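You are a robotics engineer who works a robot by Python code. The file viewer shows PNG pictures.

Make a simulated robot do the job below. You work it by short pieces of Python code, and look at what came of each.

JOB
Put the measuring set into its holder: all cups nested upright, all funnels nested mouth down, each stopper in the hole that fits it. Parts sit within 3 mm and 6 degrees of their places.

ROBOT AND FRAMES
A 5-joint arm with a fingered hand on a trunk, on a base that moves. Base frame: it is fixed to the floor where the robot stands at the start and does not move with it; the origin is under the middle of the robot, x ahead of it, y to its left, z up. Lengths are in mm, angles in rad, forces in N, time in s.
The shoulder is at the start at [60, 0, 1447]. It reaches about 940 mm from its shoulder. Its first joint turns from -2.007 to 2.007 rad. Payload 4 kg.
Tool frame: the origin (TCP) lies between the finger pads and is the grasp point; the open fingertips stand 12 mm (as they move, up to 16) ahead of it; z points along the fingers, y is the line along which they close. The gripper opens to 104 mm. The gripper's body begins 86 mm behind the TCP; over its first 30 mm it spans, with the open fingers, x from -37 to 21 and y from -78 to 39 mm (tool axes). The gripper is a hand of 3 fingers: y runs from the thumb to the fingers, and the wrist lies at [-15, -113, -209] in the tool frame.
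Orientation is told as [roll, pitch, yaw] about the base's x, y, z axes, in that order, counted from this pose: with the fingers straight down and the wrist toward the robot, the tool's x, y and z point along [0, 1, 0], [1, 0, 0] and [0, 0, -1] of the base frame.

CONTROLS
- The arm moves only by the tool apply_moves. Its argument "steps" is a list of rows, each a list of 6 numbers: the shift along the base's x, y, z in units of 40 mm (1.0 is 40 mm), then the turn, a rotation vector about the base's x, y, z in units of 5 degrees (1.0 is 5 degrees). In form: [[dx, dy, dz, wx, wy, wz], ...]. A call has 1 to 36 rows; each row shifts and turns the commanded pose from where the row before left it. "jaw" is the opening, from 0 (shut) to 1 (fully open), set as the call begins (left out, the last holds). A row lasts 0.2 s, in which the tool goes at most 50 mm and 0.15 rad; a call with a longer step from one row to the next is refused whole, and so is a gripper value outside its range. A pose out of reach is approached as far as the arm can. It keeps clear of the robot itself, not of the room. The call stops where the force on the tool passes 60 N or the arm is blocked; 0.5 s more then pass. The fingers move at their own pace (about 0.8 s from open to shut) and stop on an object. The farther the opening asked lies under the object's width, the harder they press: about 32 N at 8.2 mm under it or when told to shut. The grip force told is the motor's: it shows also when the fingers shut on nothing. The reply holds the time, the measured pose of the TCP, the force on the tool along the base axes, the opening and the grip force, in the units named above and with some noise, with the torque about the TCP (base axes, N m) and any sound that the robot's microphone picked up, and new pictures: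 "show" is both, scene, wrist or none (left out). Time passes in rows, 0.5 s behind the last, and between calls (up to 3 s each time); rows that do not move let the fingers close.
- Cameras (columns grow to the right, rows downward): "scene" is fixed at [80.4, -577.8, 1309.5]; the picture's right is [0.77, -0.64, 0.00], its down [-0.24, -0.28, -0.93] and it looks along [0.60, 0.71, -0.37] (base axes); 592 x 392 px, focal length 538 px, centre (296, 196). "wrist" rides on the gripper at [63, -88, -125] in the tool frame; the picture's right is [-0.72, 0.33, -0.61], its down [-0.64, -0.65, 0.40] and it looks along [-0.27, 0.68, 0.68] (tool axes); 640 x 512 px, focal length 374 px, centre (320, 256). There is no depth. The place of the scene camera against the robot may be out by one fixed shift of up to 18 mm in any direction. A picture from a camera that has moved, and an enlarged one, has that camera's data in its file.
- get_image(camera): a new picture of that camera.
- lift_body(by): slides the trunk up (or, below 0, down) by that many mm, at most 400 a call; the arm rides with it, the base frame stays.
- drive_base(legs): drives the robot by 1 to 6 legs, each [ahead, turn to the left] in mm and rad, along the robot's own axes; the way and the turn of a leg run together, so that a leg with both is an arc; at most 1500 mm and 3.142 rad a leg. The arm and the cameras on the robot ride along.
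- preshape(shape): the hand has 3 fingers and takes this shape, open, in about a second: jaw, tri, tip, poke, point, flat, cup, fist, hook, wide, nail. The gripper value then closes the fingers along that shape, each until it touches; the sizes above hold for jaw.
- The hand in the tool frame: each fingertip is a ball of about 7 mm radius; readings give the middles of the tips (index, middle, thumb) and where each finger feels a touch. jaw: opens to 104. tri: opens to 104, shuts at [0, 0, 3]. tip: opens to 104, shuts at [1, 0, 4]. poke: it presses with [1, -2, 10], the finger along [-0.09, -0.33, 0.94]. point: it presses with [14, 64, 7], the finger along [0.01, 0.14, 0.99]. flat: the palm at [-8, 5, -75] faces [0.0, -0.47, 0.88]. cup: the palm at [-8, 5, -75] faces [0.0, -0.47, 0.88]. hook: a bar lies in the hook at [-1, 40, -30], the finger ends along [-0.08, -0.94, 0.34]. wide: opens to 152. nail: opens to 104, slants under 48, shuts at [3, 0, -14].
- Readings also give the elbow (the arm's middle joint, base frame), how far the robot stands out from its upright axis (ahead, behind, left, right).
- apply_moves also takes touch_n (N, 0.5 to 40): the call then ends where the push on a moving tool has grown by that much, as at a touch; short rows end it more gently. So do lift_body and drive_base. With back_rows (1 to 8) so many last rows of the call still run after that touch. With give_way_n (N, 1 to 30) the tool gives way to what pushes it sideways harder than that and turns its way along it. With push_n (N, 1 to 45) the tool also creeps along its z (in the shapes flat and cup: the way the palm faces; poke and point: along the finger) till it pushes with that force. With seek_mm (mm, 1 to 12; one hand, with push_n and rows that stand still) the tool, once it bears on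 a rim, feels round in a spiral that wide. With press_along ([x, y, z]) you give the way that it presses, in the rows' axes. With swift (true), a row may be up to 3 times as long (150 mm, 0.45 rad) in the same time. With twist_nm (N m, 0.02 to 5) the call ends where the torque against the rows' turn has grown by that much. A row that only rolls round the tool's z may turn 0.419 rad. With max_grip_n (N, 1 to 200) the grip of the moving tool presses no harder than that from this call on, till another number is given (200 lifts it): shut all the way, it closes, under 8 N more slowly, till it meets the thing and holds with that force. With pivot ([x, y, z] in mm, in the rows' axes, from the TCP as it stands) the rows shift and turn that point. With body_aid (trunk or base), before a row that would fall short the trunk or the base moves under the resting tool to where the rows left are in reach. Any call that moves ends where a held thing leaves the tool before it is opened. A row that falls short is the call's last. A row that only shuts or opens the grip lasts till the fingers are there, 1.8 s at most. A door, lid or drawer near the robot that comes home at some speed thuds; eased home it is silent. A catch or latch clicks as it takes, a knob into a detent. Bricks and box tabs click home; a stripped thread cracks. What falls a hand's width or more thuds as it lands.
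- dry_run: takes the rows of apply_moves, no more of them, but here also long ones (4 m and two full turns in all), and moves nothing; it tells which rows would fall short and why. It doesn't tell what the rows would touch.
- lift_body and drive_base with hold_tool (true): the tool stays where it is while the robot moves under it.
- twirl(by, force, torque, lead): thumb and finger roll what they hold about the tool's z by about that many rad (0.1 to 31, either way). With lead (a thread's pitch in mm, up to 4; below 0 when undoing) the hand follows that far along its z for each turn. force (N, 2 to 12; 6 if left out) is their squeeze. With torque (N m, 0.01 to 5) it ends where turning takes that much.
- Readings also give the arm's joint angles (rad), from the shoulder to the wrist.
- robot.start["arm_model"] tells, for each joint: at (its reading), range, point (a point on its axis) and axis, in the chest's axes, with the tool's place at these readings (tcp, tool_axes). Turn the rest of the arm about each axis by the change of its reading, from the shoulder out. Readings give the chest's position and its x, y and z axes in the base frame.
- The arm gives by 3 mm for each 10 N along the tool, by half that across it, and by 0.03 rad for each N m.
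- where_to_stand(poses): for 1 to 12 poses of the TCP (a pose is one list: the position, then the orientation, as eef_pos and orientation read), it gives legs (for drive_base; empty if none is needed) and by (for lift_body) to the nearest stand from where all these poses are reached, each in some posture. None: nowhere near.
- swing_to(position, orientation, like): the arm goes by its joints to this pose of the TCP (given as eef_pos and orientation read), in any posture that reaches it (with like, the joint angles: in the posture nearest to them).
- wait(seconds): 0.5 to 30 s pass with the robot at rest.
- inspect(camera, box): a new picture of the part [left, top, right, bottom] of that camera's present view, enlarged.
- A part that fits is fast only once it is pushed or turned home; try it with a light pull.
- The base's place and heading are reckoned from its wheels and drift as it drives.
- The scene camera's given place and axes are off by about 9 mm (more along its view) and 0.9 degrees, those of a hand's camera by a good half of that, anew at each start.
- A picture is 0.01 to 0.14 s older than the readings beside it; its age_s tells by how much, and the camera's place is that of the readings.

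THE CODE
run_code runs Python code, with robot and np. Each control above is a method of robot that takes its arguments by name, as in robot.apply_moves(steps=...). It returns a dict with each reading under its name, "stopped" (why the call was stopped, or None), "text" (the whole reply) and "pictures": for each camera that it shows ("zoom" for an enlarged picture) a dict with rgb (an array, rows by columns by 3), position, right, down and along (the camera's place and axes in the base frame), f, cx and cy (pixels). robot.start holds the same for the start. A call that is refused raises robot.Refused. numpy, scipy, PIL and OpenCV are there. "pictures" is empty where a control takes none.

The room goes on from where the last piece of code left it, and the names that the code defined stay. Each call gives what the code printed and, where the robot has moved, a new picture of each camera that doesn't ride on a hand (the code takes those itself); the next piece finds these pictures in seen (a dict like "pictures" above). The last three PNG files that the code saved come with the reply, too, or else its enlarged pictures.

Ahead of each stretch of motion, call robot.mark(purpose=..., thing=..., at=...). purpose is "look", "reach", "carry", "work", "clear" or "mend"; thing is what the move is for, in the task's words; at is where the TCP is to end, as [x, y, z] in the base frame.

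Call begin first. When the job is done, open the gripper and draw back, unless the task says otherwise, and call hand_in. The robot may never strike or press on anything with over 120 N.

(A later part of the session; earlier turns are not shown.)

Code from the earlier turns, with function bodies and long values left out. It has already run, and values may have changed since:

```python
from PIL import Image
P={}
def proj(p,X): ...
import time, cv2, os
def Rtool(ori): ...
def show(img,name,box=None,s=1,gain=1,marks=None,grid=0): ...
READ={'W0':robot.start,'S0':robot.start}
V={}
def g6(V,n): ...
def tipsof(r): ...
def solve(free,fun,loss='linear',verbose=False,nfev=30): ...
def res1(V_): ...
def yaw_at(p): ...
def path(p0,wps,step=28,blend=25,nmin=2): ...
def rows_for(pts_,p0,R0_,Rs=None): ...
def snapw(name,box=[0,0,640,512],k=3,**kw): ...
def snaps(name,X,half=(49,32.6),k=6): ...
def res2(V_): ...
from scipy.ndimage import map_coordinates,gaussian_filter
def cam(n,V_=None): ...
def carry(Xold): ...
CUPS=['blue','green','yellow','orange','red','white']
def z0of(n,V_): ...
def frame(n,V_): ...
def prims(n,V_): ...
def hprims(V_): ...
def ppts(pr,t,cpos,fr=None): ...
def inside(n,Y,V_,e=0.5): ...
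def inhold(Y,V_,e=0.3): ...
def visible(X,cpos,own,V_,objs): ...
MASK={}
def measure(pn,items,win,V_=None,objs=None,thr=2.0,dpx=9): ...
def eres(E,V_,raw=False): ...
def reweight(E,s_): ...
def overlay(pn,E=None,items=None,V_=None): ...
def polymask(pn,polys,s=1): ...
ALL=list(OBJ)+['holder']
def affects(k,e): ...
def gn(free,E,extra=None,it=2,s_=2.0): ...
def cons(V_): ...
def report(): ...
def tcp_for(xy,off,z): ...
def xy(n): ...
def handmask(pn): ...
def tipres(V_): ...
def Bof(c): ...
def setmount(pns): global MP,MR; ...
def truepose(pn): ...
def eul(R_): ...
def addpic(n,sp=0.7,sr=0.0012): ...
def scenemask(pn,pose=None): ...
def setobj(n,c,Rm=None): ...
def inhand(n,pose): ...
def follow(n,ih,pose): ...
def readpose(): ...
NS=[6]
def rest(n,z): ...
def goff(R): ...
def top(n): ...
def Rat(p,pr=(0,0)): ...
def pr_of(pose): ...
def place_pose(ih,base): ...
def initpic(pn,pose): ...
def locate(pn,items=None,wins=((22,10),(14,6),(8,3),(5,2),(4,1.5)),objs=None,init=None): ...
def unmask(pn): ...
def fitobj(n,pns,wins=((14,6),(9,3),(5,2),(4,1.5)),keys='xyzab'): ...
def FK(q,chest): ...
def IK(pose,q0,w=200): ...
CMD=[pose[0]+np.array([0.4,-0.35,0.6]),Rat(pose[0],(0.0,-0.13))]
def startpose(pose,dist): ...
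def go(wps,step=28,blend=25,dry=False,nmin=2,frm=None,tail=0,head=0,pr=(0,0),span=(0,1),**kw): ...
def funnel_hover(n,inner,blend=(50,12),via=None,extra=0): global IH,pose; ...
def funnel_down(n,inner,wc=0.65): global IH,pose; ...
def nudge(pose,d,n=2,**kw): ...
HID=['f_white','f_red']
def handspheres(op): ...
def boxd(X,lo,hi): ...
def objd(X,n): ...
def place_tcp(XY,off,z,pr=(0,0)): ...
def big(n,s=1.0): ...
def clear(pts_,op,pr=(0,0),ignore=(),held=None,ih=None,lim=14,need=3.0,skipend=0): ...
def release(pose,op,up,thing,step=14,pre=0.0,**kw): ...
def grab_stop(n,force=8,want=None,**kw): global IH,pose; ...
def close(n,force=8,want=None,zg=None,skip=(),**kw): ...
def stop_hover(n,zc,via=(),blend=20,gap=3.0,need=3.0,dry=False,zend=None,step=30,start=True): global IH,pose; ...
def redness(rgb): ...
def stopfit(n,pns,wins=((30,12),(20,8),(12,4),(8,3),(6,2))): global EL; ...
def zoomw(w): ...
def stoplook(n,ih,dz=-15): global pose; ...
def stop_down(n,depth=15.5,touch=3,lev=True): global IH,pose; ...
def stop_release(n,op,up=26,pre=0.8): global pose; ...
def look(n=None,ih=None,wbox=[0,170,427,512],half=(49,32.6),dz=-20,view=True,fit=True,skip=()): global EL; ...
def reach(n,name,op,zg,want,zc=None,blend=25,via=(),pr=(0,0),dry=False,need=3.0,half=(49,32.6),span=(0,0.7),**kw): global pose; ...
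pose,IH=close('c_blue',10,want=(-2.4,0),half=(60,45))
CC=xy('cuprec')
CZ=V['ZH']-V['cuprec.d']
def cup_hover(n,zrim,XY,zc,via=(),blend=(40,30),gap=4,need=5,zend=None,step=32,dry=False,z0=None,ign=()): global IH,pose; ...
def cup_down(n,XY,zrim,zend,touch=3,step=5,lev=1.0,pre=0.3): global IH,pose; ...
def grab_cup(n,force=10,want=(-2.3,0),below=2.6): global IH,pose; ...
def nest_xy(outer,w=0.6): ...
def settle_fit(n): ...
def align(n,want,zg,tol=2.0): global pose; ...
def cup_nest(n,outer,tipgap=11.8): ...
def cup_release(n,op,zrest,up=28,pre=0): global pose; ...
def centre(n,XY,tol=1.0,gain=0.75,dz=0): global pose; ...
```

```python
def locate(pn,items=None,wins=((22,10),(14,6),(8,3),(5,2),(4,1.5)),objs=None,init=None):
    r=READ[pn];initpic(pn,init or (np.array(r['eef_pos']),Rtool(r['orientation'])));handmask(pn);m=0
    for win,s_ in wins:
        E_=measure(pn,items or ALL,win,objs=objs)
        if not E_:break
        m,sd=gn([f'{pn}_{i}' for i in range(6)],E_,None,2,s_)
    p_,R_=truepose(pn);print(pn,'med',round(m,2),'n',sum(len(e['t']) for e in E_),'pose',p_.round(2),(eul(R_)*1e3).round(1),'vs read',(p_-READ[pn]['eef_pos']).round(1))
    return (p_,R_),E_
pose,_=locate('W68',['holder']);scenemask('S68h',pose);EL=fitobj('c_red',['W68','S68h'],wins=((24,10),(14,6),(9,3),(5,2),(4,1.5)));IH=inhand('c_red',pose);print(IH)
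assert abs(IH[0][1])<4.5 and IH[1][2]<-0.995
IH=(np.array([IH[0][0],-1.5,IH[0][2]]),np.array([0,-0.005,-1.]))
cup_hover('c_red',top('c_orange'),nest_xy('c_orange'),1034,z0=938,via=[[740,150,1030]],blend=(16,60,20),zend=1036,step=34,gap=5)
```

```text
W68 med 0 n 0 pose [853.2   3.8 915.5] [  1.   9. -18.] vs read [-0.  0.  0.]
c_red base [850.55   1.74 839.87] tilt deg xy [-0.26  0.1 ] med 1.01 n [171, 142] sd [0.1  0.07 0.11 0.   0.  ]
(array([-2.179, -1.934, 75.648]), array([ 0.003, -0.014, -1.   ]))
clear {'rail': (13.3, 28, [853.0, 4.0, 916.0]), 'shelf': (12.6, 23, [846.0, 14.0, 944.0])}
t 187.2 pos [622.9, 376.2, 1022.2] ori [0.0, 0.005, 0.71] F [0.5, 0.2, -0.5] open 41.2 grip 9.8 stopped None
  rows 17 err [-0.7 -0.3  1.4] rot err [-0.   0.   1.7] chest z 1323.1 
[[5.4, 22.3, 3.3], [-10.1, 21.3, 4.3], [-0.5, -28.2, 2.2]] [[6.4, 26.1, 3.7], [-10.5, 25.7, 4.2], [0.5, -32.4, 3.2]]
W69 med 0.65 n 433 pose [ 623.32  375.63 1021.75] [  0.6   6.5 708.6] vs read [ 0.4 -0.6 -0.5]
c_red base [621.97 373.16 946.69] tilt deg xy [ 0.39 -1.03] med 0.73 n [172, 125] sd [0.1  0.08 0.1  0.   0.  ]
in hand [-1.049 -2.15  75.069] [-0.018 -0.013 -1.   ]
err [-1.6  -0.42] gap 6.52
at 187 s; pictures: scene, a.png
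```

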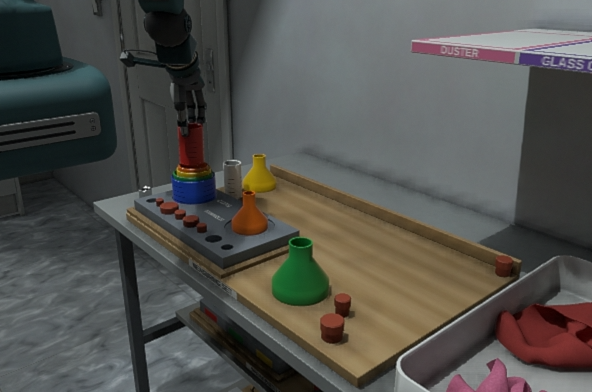

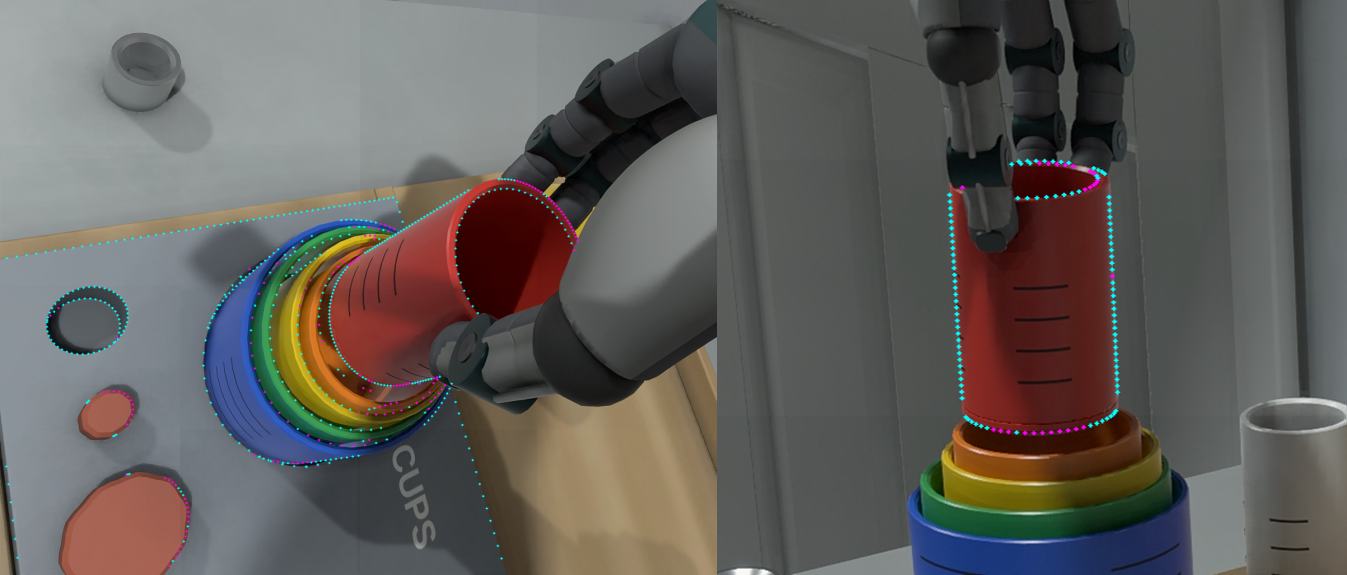

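```python
def cup_nest(n,outer,tipgap=13.3,bias=(-0.6,-0.2)):
    CMD[0]=CMD[0]+0.45*(pose[0]-CMD[0])
    ih=inhand(n,pose);cup_down(n,nest_xy(outer)+bias,top(outer),top(outer)+tipgap-ih[0][2],touch=2.5,step=5,pre=0.2)
    c,Rm=frame(n,V);print('mid',(c+Rm[:,2]*50)[:2]-CC)
cup_nest('c_red','c_orange')
```

```text
t 191.6 pos [623.1, 378.1, 953.5] ori [-0.017, 0.007, 0.734] F [-0.2, 0.6, 1.0] open 41.2 grip 9.9 stopped stopped in row 16: the force on the tool changed by as much as was asked; the commanded pose now lies on the row's line, as far along as the tool got
t: 191.6
eef_pos: [623.1, 378.1, 953.5]
orientation: [-0.017, 0.007, 0.734]
contact_force: [-0.2, 0.6, 1.0]
ft_torque: [-0.01, 0.0, 0.01]
opening: 41.2
finger_force: 9.9
shape: jaw
fingertips: [[6.4, 26.1, 3.7], [-10.5, 25.7, 4.2], [0.5, -32.4, 3.2]]
touch: [[4.7, 20.9, 4.1], [-10.3, 22.3, 5.0], [-1.1, -26.6, 3.1]]
joint angles: [-0.712, 0.958, 0.0, 1.855, 0.0, -0.309, -0.028]
elbow: [433.8, 194.3
  rows 16 err [-0.6  0.9  0.1] rot err [ 4.4 -4.1 -0.8] chest z 1323.0 
[[4.7, 20.9, 4.1], [-10.3, 22.3, 5.0], [-1.1, -26.6, 3.1]]
W70 med 0.51 n 402 pose [623.81 377.23 953.19] [-16.5   7.8 733.4] vs read [ 0.7 -0.9 -0.3]
c_red base [626.26 373.02 877.49] tilt deg xy [-2.08  0.45] med 0.64 n [76, 48] sd [0.34 0.37 0.15 0.01 0.  ]
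in hand [-3.514 -0.41  75.78 ] [ 0.014 -0.03  -0.999]
err [ 3.29 -0.36] centre err [ 2.72 -0.64] z 877.49 want 878.4067999885006
mid [ 0.906 -0.252]
at 192 s; pictures: scene, a.png
```

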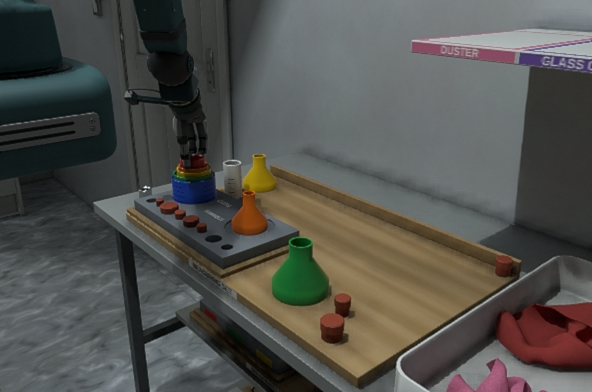

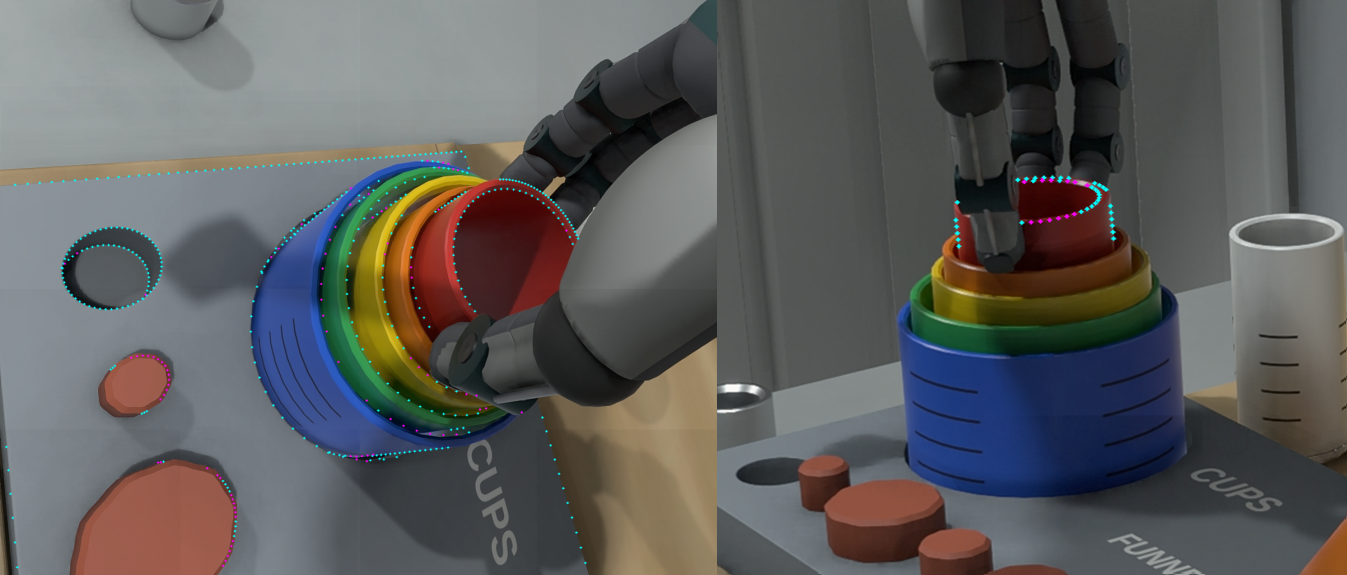

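```python
cup_release('c_red',58,CZ+15.3,pre=0.4);Image.open('a.png').save('b.png')
reach('c_white','white cup',56,top('c_white')-1.8,(-3.8,-0.6),zc=972,blend=30,step=28,need=3,half=(49,45))
```

```text
t 193.5 pos [621.1, 377.0, 982.2] ori [-0.017, 0.019, 0.735] F [-0.2, -0.6, -0.2] open 58.5 grip 0.2 stopped None
W71 med 0.58 n 432 pose [621.97 376.86 980.57] [-17.2  18.1 734. ] vs read [ 0.9 -0.1 -1.6]
c_red base [624.5  373.99 870.34] tilt deg xy [0. 0.] med 1.59 n [84, 74] sd [0.12 0.08 0.12]
centre err [0.96 0.33] top 947.66
clear {}
own 20.5
t 195.5 pos [725.5, 383.3, 919.8] ori [0.003, 0.01, 0.613] F [0.5, -1.1, 0.1] open 55.8 grip 0.1 stopped None
  rows 8 err [ 0.3 -1.1  0.7] rot err [-3.3  9.9 -1.9] chest z 1323.1 
W72 med 0.84 n 298 pose [724.57 383.3  920.07] [  3.7   9.4 612.3] vs read [-0.9  0.   0.3]
off [-3.27  0.62  4.42] want (-3.8, -0.6)
at 196 s; pictures: scene, b.png, a.png
```

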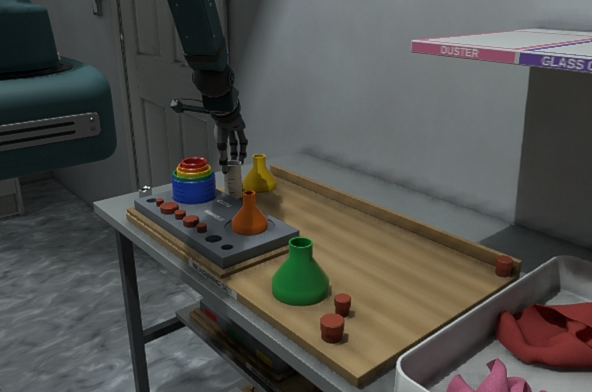

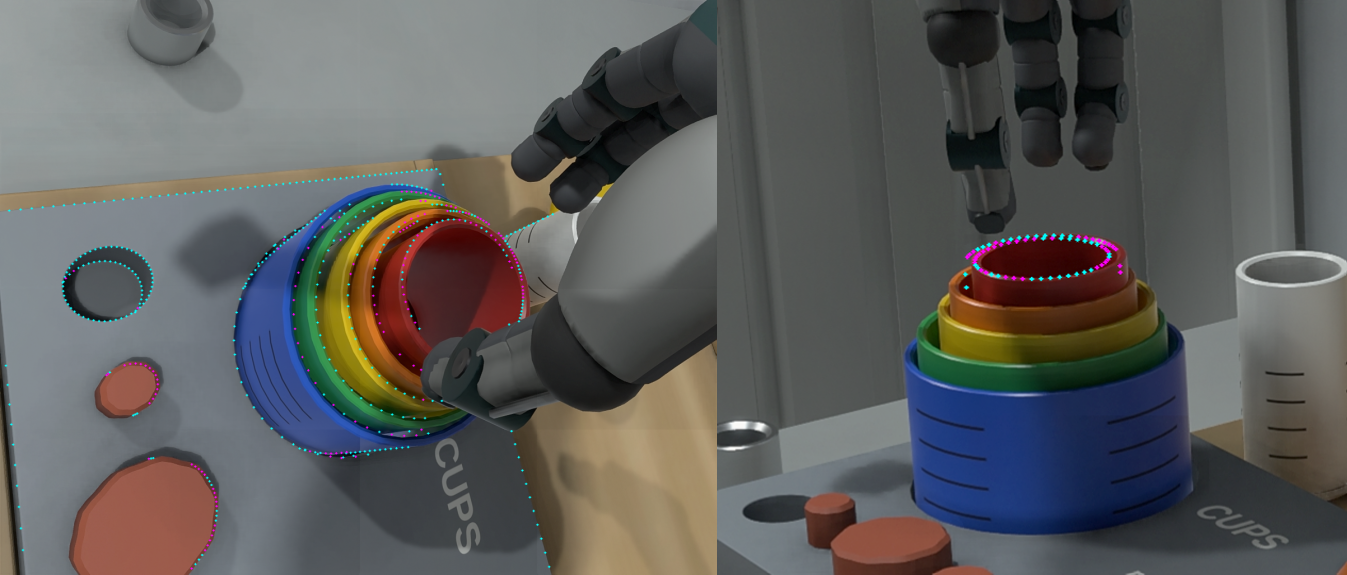

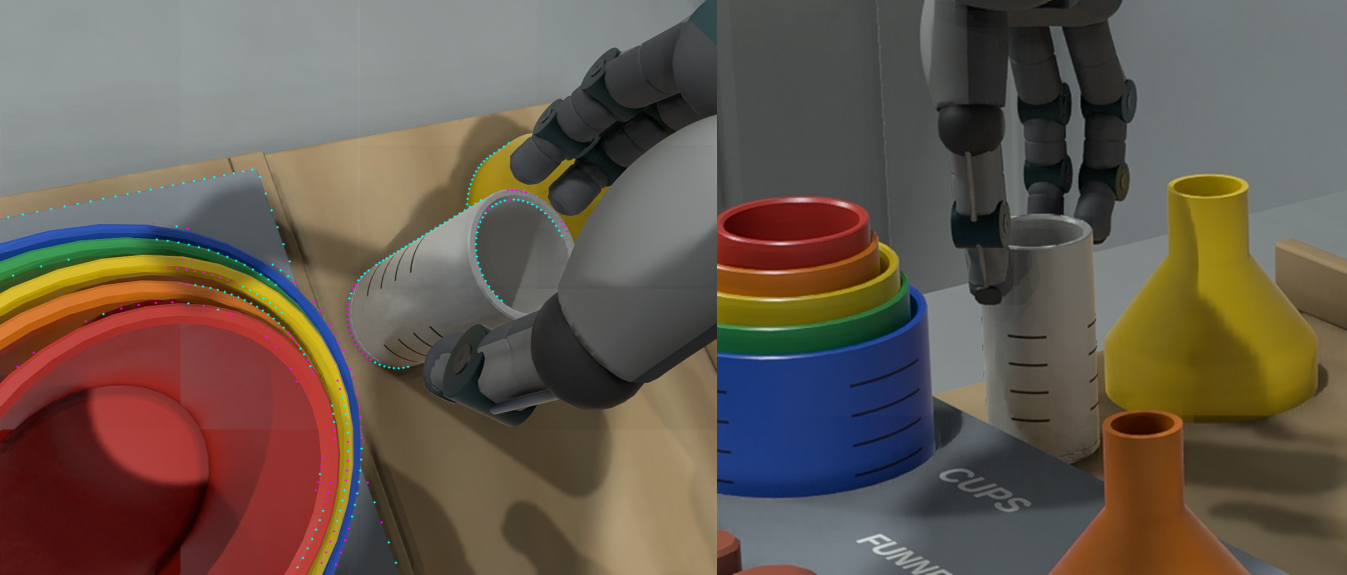

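```python
def cupscore(n,pns,rng=3.0,st=0.25):
    # colour-based: the outer outline must have the cup's colour just inside and not just outside
    HU={'c_blue':115,'c_green':66,'c_yellow':24,'c_orange':11,'c_red':0};R,H=V[n+'.R'],V[n+'.H'];x0,y0=xy(n);S=0
    gx=np.arange(-rng,rng+.01,st);res={}
    for pn in pns:
        c=cam(pn);hsv=cv2.cvtColor(cv2.GaussianBlur(P[pn]['rgb'],(0,0),0.7),cv2.COLOR_RGB2HSV).astype(int)
        if n=='c_white': m=(hsv[...,1]<45)&(hsv[...,2]>95)
        else:
            dh=abs((hsv[...,0]-HU[n]+90)%180-90);m=(dh<(14 if n in('c_blue','c_green') else 5))&(hsv[...,1]>95)
        m=gaussian_filter(m.astype(np.float32),1.2);fr=frame(n,V);pr_=prims(n,V);X=[];Nn=[]
        a=np.arctan2(*(c['position']-fr[0])[[1,0]])+np.pi
        for pr,t in((('far',R-0.35,H-0.3),np.linspace(a-1.45,a+1.45,80)),(('s',1,R,H-7,R,H-2),np.linspace(0,1,14)),(('s',-1,R,H-7,R,H-2),np.linspace(0,1,14))):
            Y=ppts(pr,t,c['position'],fr)
            if np.isnan(Y).any():continue
            T=proj(c,ppts(pr,t+1e-3,c['position'],fr))-proj(c,Y);T/=np.linalg.norm(T,axis=1)[:,None];nn=np.c_[-T[:,1],T[:,0]]
            nn*=np.sign(((proj(c,Y)-proj(c,fr[0]+[0,0,H-4]))*nn).sum(1))[:,None];X.append(Y);Nn.append(nn)
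        X=np.vstack(X);Nn=np.vstack(Nn);sc=np.zeros((len(gx),len(gx)))
        for i,dx in enumerate(gx):
            for j,dy in enumerate(gx):
                u=proj(c,X+[dx,dy,0])-0.5;a_=u-Nn*2;b_=u+Nn*2
                sc[i,j]=(map_coordinates(m,[a_[:,1],a_[:,0]],order=1,mode='nearest')-map_coordinates(m,[b_[:,1],b_[:,0]],order=1,mode='nearest')).sum()
        S=S+sc;i,j=np.unravel_index(sc.argmax(),sc.shape);res[pn]=((np.array([x0+gx[i],y0+gx[j]])-CC).round(1).tolist(),round(sc.max()))
    i,j=np.unravel_index(S.argmax(),S.shape);V[n+'.x']=x0+gx[i];V[n+'.y']=y0+gx[j];print(n,'centre err',(xy(n)-CC).round(2),res)
for i,c_ in enumerate(CUPS[:5]):
    n='c_'+c_;V[n+'.z']=CZ+3.8*i;V[n+'.a']=V[n+'.b']=0;cupscore(n,['W71','S71h','W72'])
show(P['S71h']['rgb'],'a',box=[130,180,450,400],s=3.5,gain=1.3)
```

```text
c_blue centre err [-0.77 -0.12] {'W71': ([-0.3, -0.1], 38), 'S71h': ([-0.0, 1.4], 30), 'W72': ([-0.5, -0.6], 42)}
c_green centre err [-1.03 -0.31] {'W71': ([-1.0, -0.1], 34), 'S71h': ([0.5, 2.4], 25), 'W72': ([-1.0, -0.3], 21)}
c_yellow centre err [ 1.04 -1.34] {'W71': ([1.3, -0.8], 28), 'S71h': ([2.0, 1.2], 38), 'W72': ([1.3, -1.8], 41)}
c_orange centre err [-0.66 -0.96] {'W71': ([-1.4, -1.0], 23), 'S71h': ([1.6, 2.3], 37), 'W72': ([-0.9, -0.5], 15)}
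c_red centre err [ 2.96 -1.17] {'W71': ([2.5, -2.7], 43), 'S71h': ([3.7, 0.8], 80), 'W72': ([1.2, -2.7], 14)}
at 196 s; pictures: a.png
```

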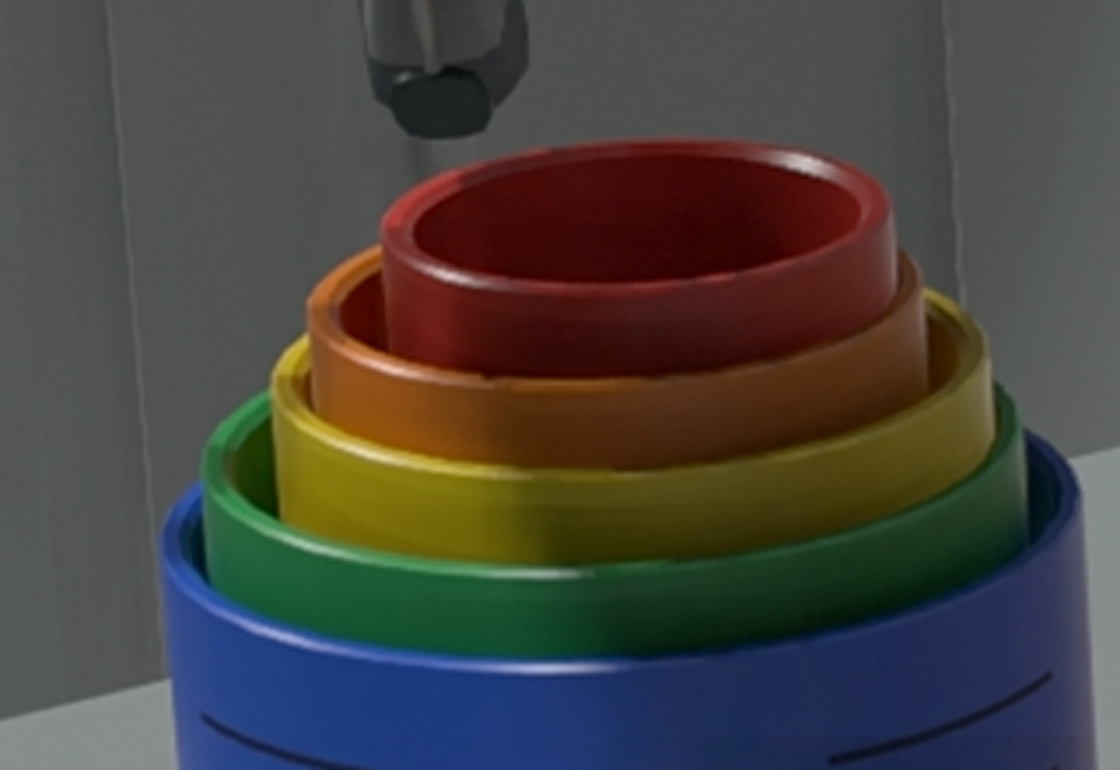

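```python
V['c_red.x'],V['c_red.y']=CC+[2.4,-1.8]
grab_cup('c_white',below=1.2,want=(-3.6,-0.6))
IH=(IH[0],(IH[1]+np.array([0,0,-1]))/2)
cup_hover('c_white',top('c_red'),xy('c_red'),1044,blend=(25,16),zend=1044,step=30,gap=5)
```

```text
t 197.7 pos [725.5, 383.1, 920.0] ori [0.003, 0.009, 0.613] F [-0.2, -1.1, 0.1] open 31.6 grip 10.2 stopped None
  rows 4 err [ 0.1 -1.2  0.3] rot err [-1.   4.7  0.1] chest z 1323.1 
[[5.8, 22.6, 3.9], [-10.9, 22.9, 3.5], [-0.3, -25.1, 2.4]] touch [[3.1, 18.3, 4.6], [-8.7, 19.0, 4.3], [-0.6, -20.0, 3.1]]
W73 med 0.87 n 204 pose [725.17 383.61 918.93] [  2.7   7.6 612. ] vs read [-0.3  0.5 -1.1]
c_white base [726.69 380.28 839.05] tilt deg xy [-0.59 -0.03] med 0.41 n [118, 54] sd [0.12 0.07 0.24 0.   0.  ]
in hand [-3.818 -0.059 79.872] [ 0.008 -0.016 -1.   ]
clear {'c_red': (13.7, 24, [631.0, 376.0, 1042.0])}
t 200.2 pos [622.2, 375.3, 1033.1] ori [0.004, 0.017, 0.701] F [-0.2, -0.1, -0.3] open 31.5 grip 9.8 stopped None
  rows 10 err [-2.   0.3  0.2] rot err [-5.8  6.7  1.4] chest z 1323.1 
[[4.4, 17.6, 4.3], [-8.5, 18.8, 4.1], [-0.5, -20.3, 2.9]] [[5.8, 22.6, 3.9], [-10.9, 22.9, 3.5], [-0.3, -25.1, 2.4]]
W74 med 0.64 n 490 pose [ 622.14  374.94 1031.83] [  5.1  18.6 700. ] vs read [-0.1 -0.4 -1.3]
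c_white base [622.23 371.67 951.74] tilt deg xy [ 0.73 -0.07] med 0.27 n [120, 82] sd [0.1  0.07 0.19 0.   0.  ]
in hand [-2.966 -0.541 80.097] [-0.004 -0.01  -1.   ]
err [-3.71 -0.19] gap 3.74
at 200 s; pictures: scene, b.png, a.png
```

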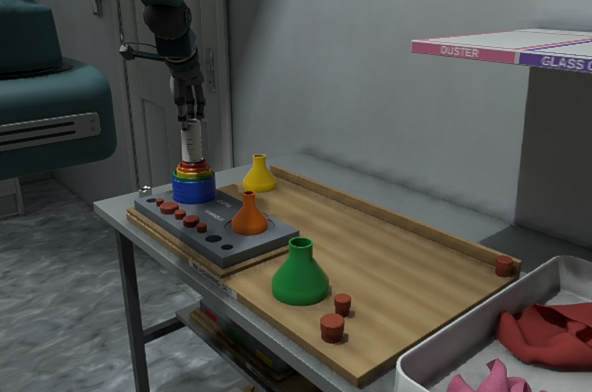

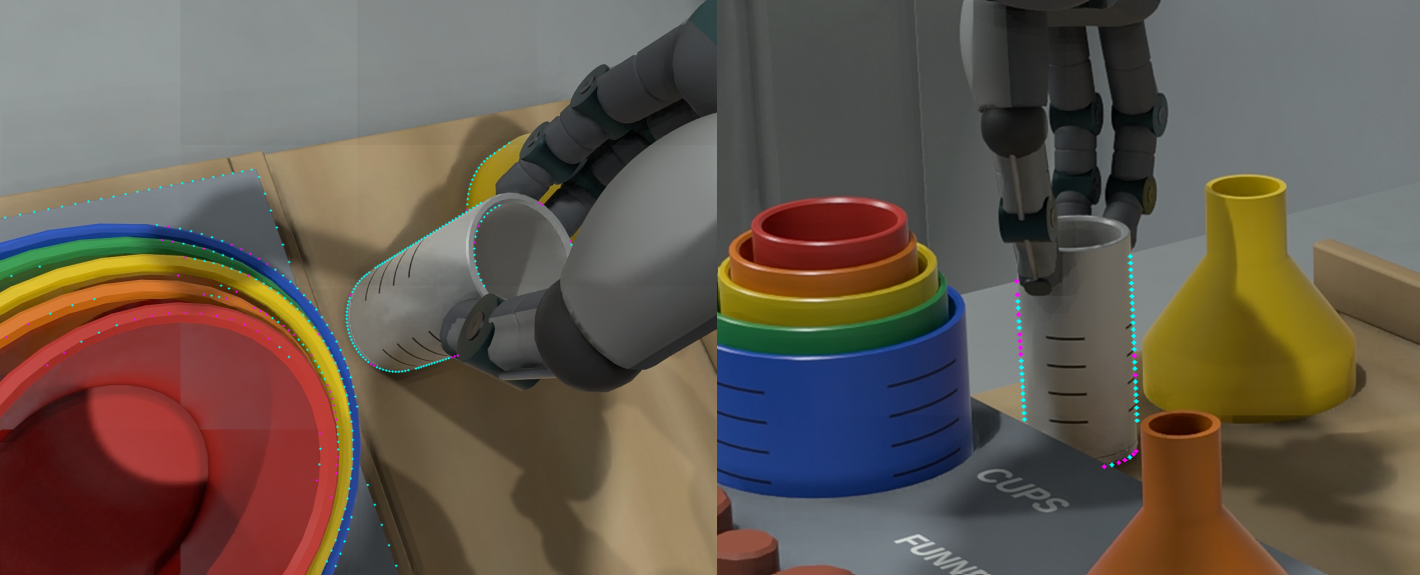

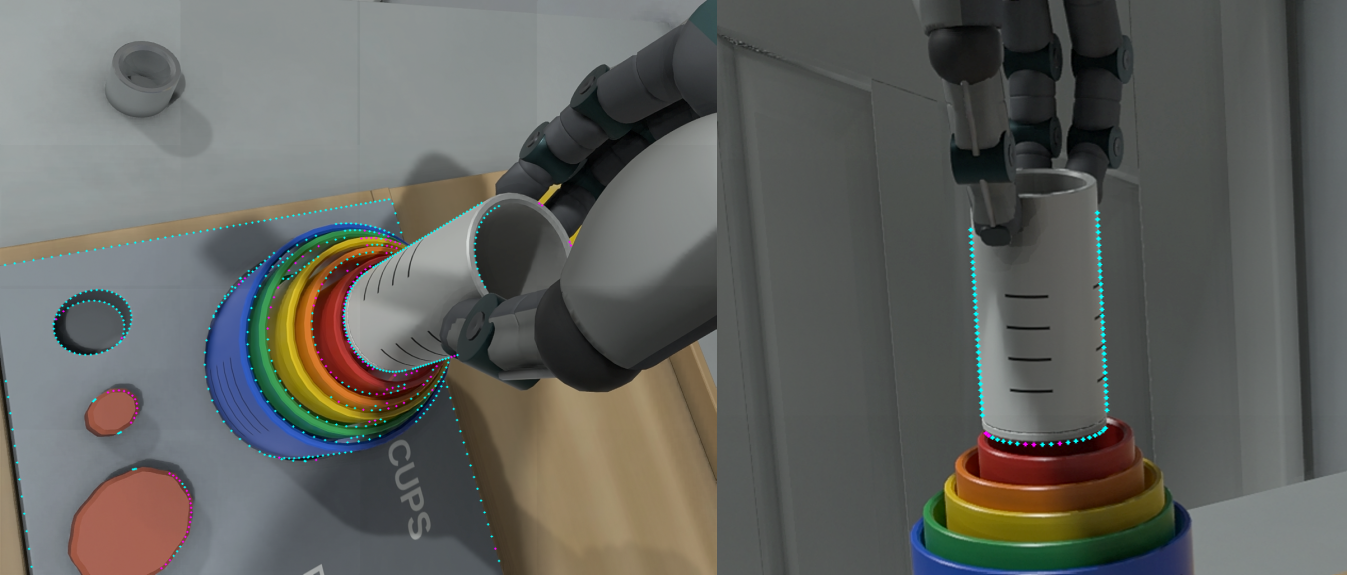

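```python
IH=inhand('c_white',pose);u=(CC-xy('c_red'));u/=np.linalg.norm(u)
zend=top('c_red')+14.2-IH[0][2]
t1,pr=place_pose(IH,[*(xy('c_red')+[-0.3,0]),top('c_red')+2.5]);t2,_=place_pose(IH,[*(xy('c_red')+[-0.6,0]),zend+22]);t3,_=place_pose(IH,[*(CC+1.9*u+[-0.5,0]),zend]);print(t1,t2,t3,pr)
CMD[0]=CMD[0]+0.4*(pose[0]-CMD[0])
go([t1,t2,t3],step=5,blend=[1,3],frm=pose,pr=pr,span=(0,0.1),touch_n=3)
IHW=IH
pose=look('c_white',IH,dz=-30,skip=HID+['c_red'],half=(49,45));follow('c_white',IHW,pose);print('white by grip',(xy('c_white')-CC).round(2))
w,s_=f'W{NS[0]}',f'S{NS[0]}h'
V['c_red.x'],V['c_red.y']=CC
cupscore('c_red',[w,s_])
show(P[s_]['rgb'],'b',box=[130,180,450,400],s=3.5,gain=1.3)
```

```text
[ 624.48   375.22  1030.572] [624.178 375.219 984.176] [620.33  378.149 962.176] [ 0.01  -0.007]
t 203.9 pos [620.1, 375.8, 963.6] ori [-0.004, 0.017, 0.718] F [-0.2, -0.3, 0.4] open 31.5 grip 10.0 stopped None
  rows 17 err [-0.2 -2.3  1.4] rot err [-4.7  5.6 -2.4] chest z 1323.0 
W75 med 0.71 n 440 pose [620.76 375.82 962.45] [ -2.7  17.8 716.5] vs read [ 0.7  0.  -1.1]
c_white base [621.07 368.63 881.57] tilt deg xy [0.88 2.98] med 0.6 n [23, 5] sd [2.58 1.16 1.37 0.01 0.04]
in hand [-5.406 -3.038 80.967] [ 0.026  0.028 -0.999]
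white by grip [-2.18 -1.54]
c_red centre err [ 1.5  -0.75] {'W75': ([-1.2, -1.5], 19), 'S75h': ([2.5, 1.5], 32)}
at 204 s; pictures: scene, a.png, b.png
```

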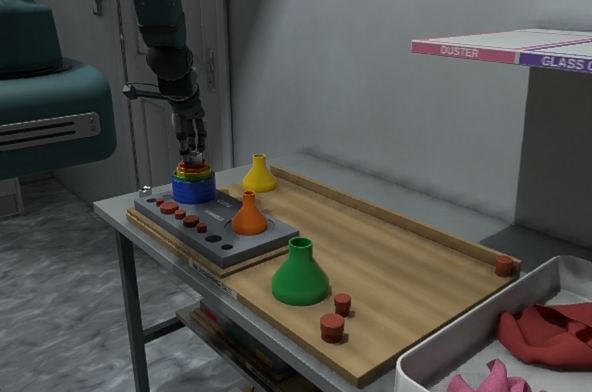

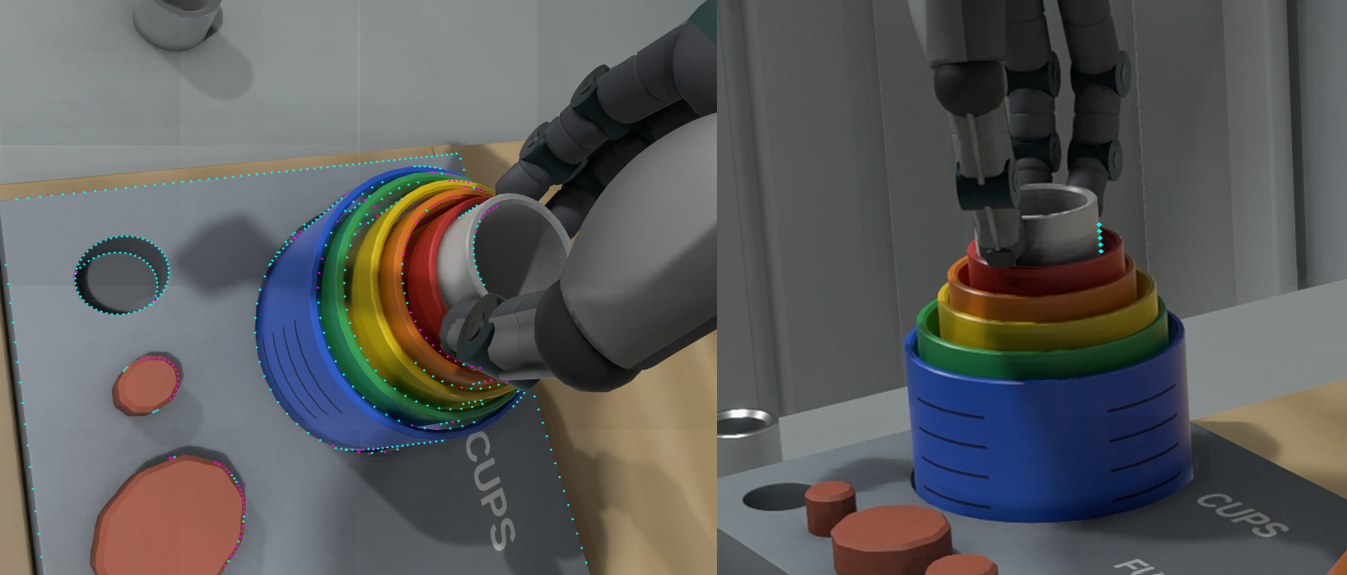

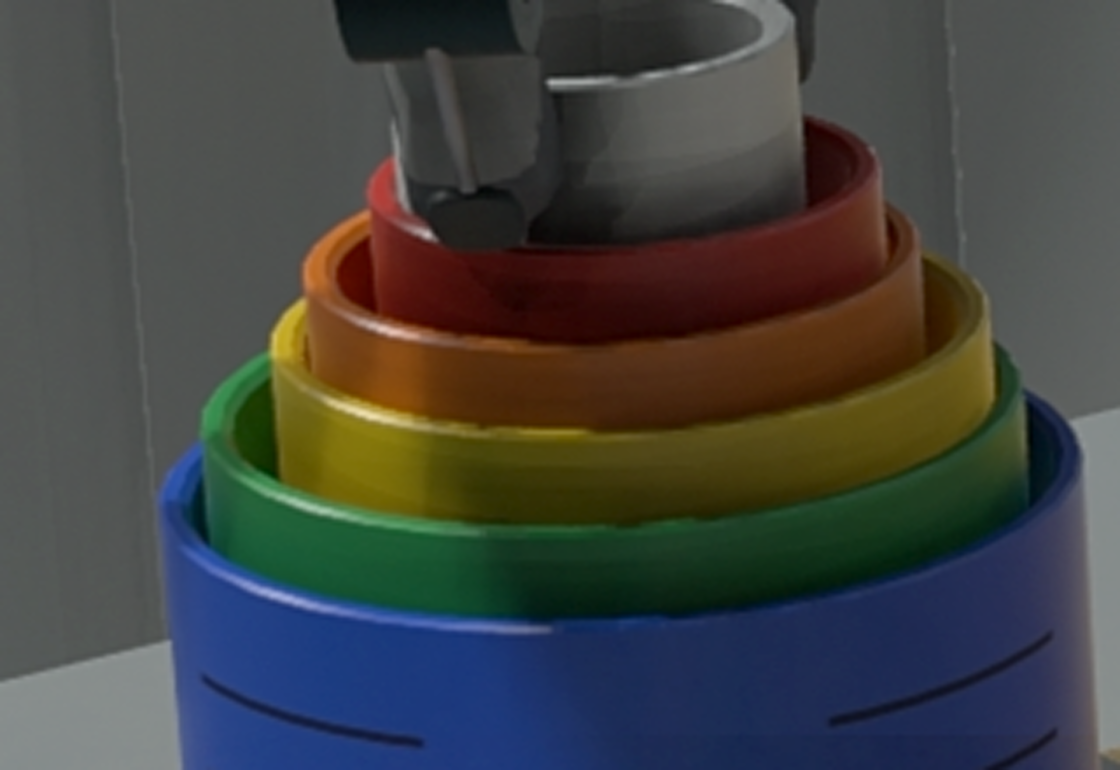

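```python
def hit_tube(o,d,Ro,Ri,z0,z1):
    # first hit of rays (local frame) with a hollow cylinder
    a=d[:,0]**2+d[:,1]**2;b=o[0]*d[:,0]+o[1]*d[:,1];c=o[0]**2+o[1]**2;T=np.full(len(d),np.inf)
    for R_,sg in((Ro,-1),(Ri,1)):
        if R_<=0:continue
        q=b*b-a*(c-R_*R_);t=(-b+sg*np.sqrt(np.maximum(q,0)))/a;z=o[2]+t*d[:,2];T=np.where((q>0)&(t>0)&(z>z0)&(z<z1),np.minimum(T,t),T)
    t=(z1-o[2])/d[:,2];r2=a*t*t+2*b*t+c
    return np.where((t>0)&(r2<Ro*Ro)&(r2>Ri*Ri),np.minimum(T,t),T)
WALL=[3.0]
def hit_cup(n,o,d,V_):
    c,Rm=frame(n,V_);o=Rm.T@(o-c);d=d@Rm;R,H=V_[n+'.R'],V_[n+'.H'];w=WALL[0]
    return np.minimum(np.minimum(hit_tube(o,d,R,R-w,0,H-0.7),hit_tube(o,d,R-0.5,R-w+0.5,0,H)),hit_tube(o,d,R-1,0,0,3.8))
def labels(pn):
    hsv=cv2.cvtColor(cv2.GaussianBlur(P[pn]['rgb'],(0,0),0.6),cv2.COLOR_RGB2HSV).astype(int);h,s_,v=hsv[...,0],hsv[...,1],hsv[...,2];L=np.full(h.shape,-1)
    sat=(s_>90)&(v>25)
    L[sat&(h>105)&(h<128)]=0;L[sat&(h>50)&(h<80)]=1;L[sat&(h>19)&(h<36)]=2;L[sat&(h>6)&(h<17)]=3;L[sat&((h<5)|(h>172))]=4;L[(s_<55)&(v>25)]=5
    return L
class NestFit:
    def __init__(s,pns,cups):
        s.cups=cups;s.D=[]
        for pn in pns:
            c=cam(pn);L=labels(pn);st=1 if P[pn]['cam']=='scene' else 2
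            vv,uu=np.mgrid[0:L.shape[0]:st,0:L.shape[1]:st];uu=uu.ravel();vv=vv.ravel()
            d=c['along']+np.outer((uu+.5-c['cx'])/c['f'],c['right'])+np.outer((vv+.5-c['cy'])/c['f'],c['down']);d/=np.linalg.norm(d,axis=1)[:,None];o=c['position']
            near=np.isfinite(hit_tube(o-np.r_[CC,0],d,52,0,900,962))&(L[vv,uu]>=0)
            if pn in MASK:near&=~(MASK[pn][vv,uu]&(L[vv,uu]==5))
            d=d[near];lab=L[vv,uu][near];T=np.array([hit_cup(n,o,d,V) for n in cups]);s.D.append([o,d,lab,T,pn,uu[near],vv[near]])
        s.idx=np.array([CUPS.index(n[2:]) for n in cups])
    def cost(s,T,lab):
        m=np.where(np.isfinite(T.min(0)),s.idx[T.argmin(0)],5);return (m!=lab).sum()
    def scan(s,n,keys,steps):
        i=s.cups.index(n)
        def f(dv):
            V_=dict(V)
            for k,x in zip(keys,dv):V_[f'{n}.{k}']+=x
            C=0;Ts=[]
            for o,d,lab,T,*_ in s.D:
                T2=T.copy();T2[i]=hit_cup(n,o,d,V_);C+=s.cost(T2,lab);Ts.append(T2)
            return C,Ts
        cur=np.zeros(len(keys));best,Tb=f(cur);dirs=[np.eye(len(keys))[j]*sg for j in range(len(keys)) for sg in(1,-1)]+[np.r_[a,b,np.zeros(len(keys)-2)] for a,b in((.5,.87),(-.5,-.87),(.8,-.6),(-.8,.6))]
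        for st in steps:
            imp=True
            while imp:
                imp=False
                for e in dirs:
                    c_,Ts=f(cur+e*st)
                    if c_<best:best,Tb,cur,imp=c_,Ts,cur+e*st,True
        for k,x in zip(keys,cur):V[f'{n}.{k}']+=float(x)
        for D,T in zip(s.D,Tb):D[3]=T
        return best
    def pic(s):
        ims=[]
        for o,d,lab,T,pn,uu,vv in s.D:
            m=np.where(np.isfinite(T.min(0)),s.idx[T.argmin(0)],5);im=P[pn]['rgb'].copy();bad=m!=lab;im[vv[bad],uu[bad]]=(255,0,255)
            im=im[vv.min():vv.max(),uu.min():uu.max()];ims.append(cv2.resize(im,None,fx=620/len(im),fy=620/len(im),interpolation=cv2.INTER_CUBIC)[:618])
        return np.hstack(ims)
follow('c_white',IHW,pose);V['c_red.x'],V['c_red.y']=CC+[1,-1.5]
t0=time.time();NF=NestFit([w,s_],['c_'+c_ for c_ in CUPS])
for it in range(2):
    for c_ in CUPS[:5]:b=NF.scan('c_'+c_,'xyz',(0.6,0.2))
    print(b,[(c_,(xy('c_'+c_)-CC).round(1).tolist(),round(V[f'c_{c_}.z']-CZ,1)) for c_ in CUPS],round(time.time()-t0))
Image.fromarray(NF.pic()).save('a.png')
```

```text
2826 [('blue', [-0.6, -0.1], 0.6), ('green', [-0.7, -0.0], 4.0), ('yellow', [1.1, -1.0], 7.6), ('orange', [-0.8, -1.7], 12.2), ('red', [0.8, -1.2], 16.0), ('white', [-2.2, -1.5], 26.9)] 12
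2826 [('blue', [-0.6, -0.1], 0.6), ('green', [-0.7, -0.0], 4.0), ('yellow', [1.1, -1.0], 7.6), ('orange', [-0.8, -1.7], 12.2), ('red', [0.8, -1.2], 16.0), ('white', [-2.2, -1.5], 26.9)] 18
at 204 s; pictures: a.png
```

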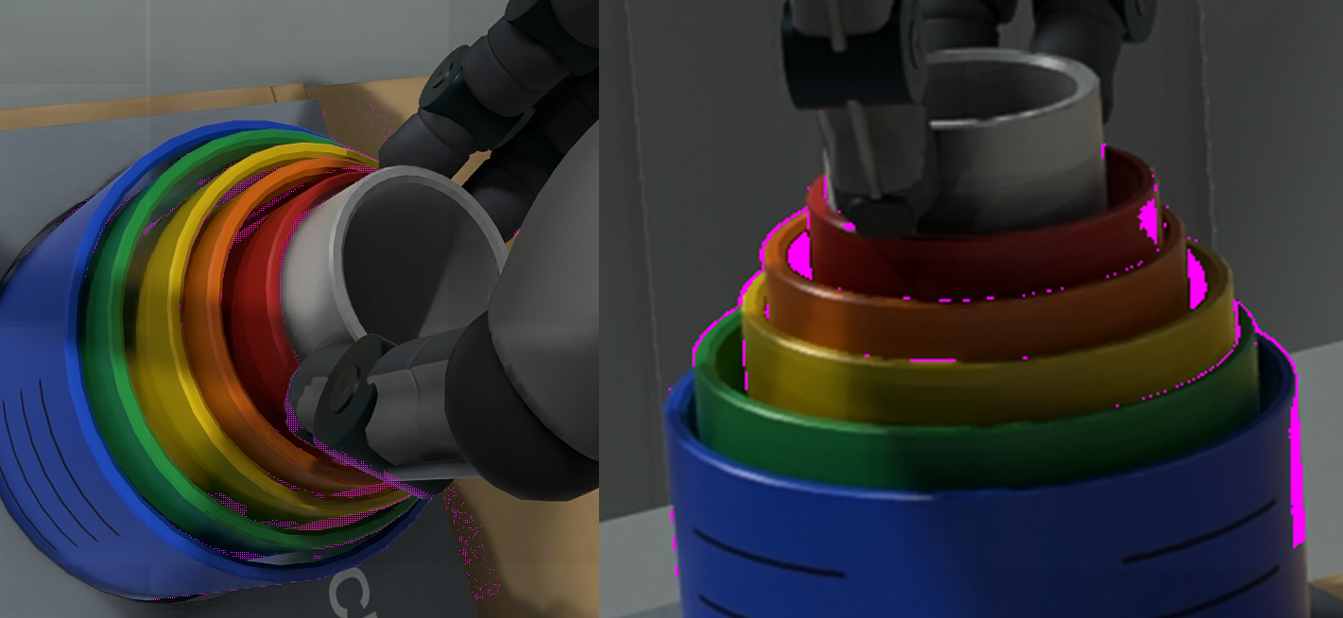

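```python
follow('c_white',IHW,pose);c,Rm=frame('c_white',V);d=np.r_[(CC+[0,0.2])-(c+Rm[:,2]*15)[:2],0]*0.9;print(d)
CMD[0]=pose[0].copy();nudge(pose,d,n=1)
pose=look('c_white',IHW,dz=-30,skip=HID,half=(49,45),fit=False);follow('c_white',IHW,pose);c,Rm=frame('c_white',V);print('white by grip',(c[:2]-CC).round(2),'rim',((c+Rm[:,2]*80)[:2]-CC).round(2),'z',c[2]-CZ)
```

```text
[1.865 1.507 0.   ]
t 204.4 pos [622.3, 378.1, 962.7] ori [-0.004, 0.017, 0.718] F [-0.3, 0.7, -0.2] open 31.5 grip 9.8 stopped None
  rows 1 err [-0.3  0.8  0.2] rot err [-1.8  3.   0.7] chest z 1323.0 
W76 med 0.79 n 453 pose [622.54 377.76 962.28] [ -1.4  20.6 717.8] vs read [ 0.2 -0.3 -0.4]
white by grip [-0.62  0.34] rim [0.18 0.75] z 26.736207357423154
at 204 s; pictures: scene, a.png
```

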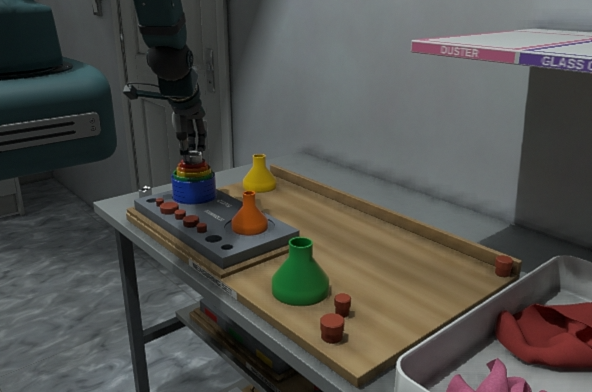

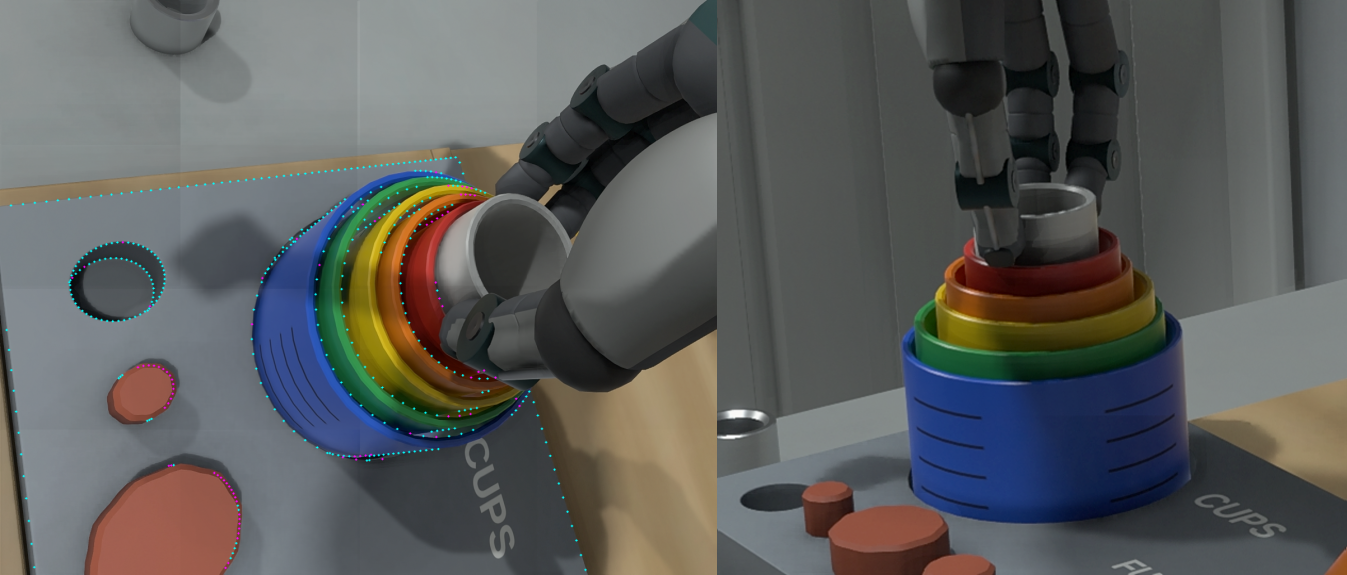

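```python
release(pose,48,30,'white cup',pre=0.3);setobj('c_white',[*CC,CZ+19.6])
pose=look(None,dz=-45,skip=HID+['c_white','c_red','c_orange'],half=(49,45),view=False);w,s_=f'W{NS[0]}',f'S{NS[0]}h'
def nestcheck(pns):
    NF=NestFit(pns,['c_'+c_ for c_ in CUPS])
    for it in range(2):
        for c_ in CUPS[::-1]:b=NF.scan('c_'+c_,'xyz',(1.2,0.6,0.2) if it==0 else (0.4,0.2))
    print(b,[(c_,(xy('c_'+c_)-CC).round(1).tolist(),round(V[f'c_{c_}.z']-CZ,1)) for c_ in CUPS]);Image.fromarray(NF.pic()).save('a.png')
nestcheck([w,s_])
```

```text
t 206.8 pos [622.2, 378.8, 994.1] ori [-0.004, 0.017, 0.718] F [-0.3, -0.4, 0.8] open 46.3 grip 0.0 stopped None
W77 med 0.7 n 411 pose [622.67 378.92 993.45] [ -1.7  18.7 717.7] vs read [ 0.5  0.1 -0.7]
4348 [('blue', [-0.4, -0.1], 0.6), ('green', [-0.7, -0.0], 4.0), ('yellow', [1.3, -0.8], 7.6), ('orange', [-0.6, -1.3], 12.2), ('red', [0.7, -1.2], 16.4), ('white', [-0.8, 0.0], 20.2)]
at 207 s; pictures: scene, a.png
```

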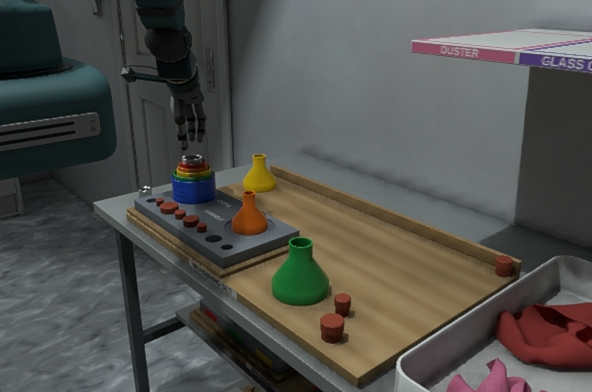

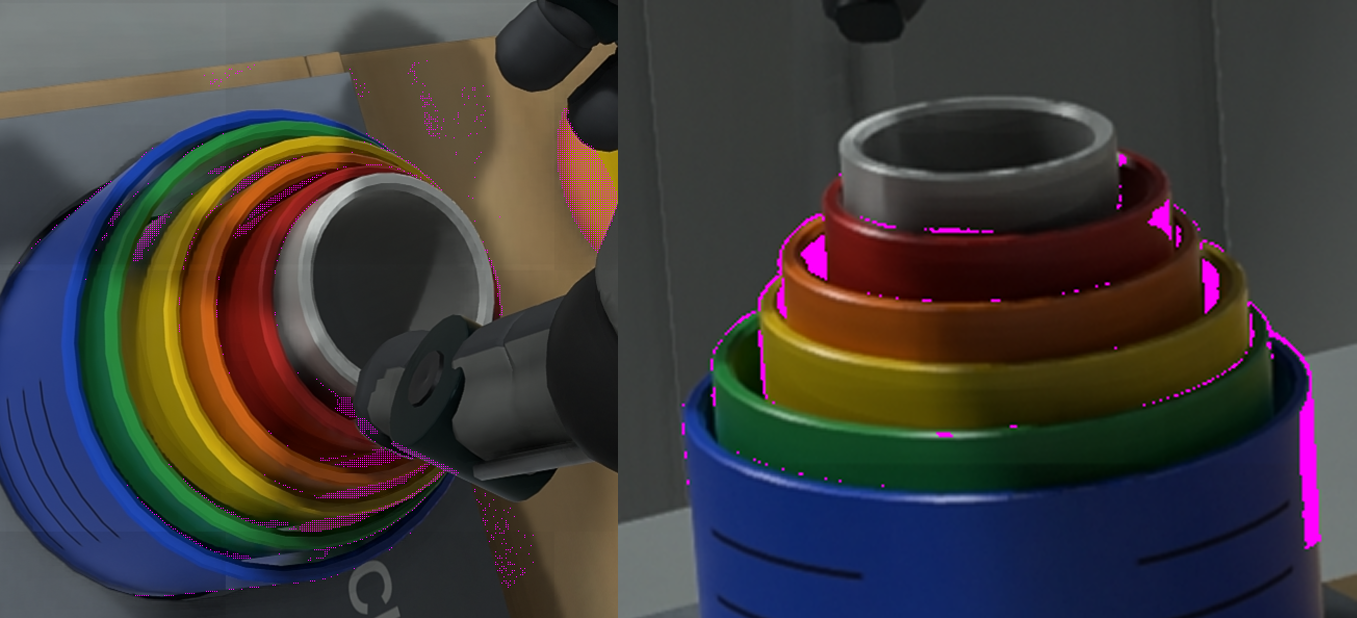

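```python
CMD[1]=pose[1].copy()
reach('sE','30 mm stopper',47,top('sE')-0.6,(-4.4,-0.8),zc=925,via=[[560,200,985],[535,-40,960]],blend=[50,50,26],step=34,need=6)
```

```text
clear {}
own 24.5
t 209.7 pos [546.3, 58.0, 969.2] ori [0.001, -0.004, 0.119] F [1.1, 1.0, 0.0] open 46.3 grip 0.1 stopped None
  rows 20 err [ 12.5 200.7 101. ] rot err [  0.3  -4.2 578.5] chest z 1323.1 
W78 med 0.25 n 448 pose [546.54  57.32 968.94] [  1.5  -2.9 118.1] vs read [ 0.2 -0.7 -0.3]
off [-200.58  -39.59  103.84] want (-4.4, -0.8)
at 210 s; pictures: scene, a.png
```

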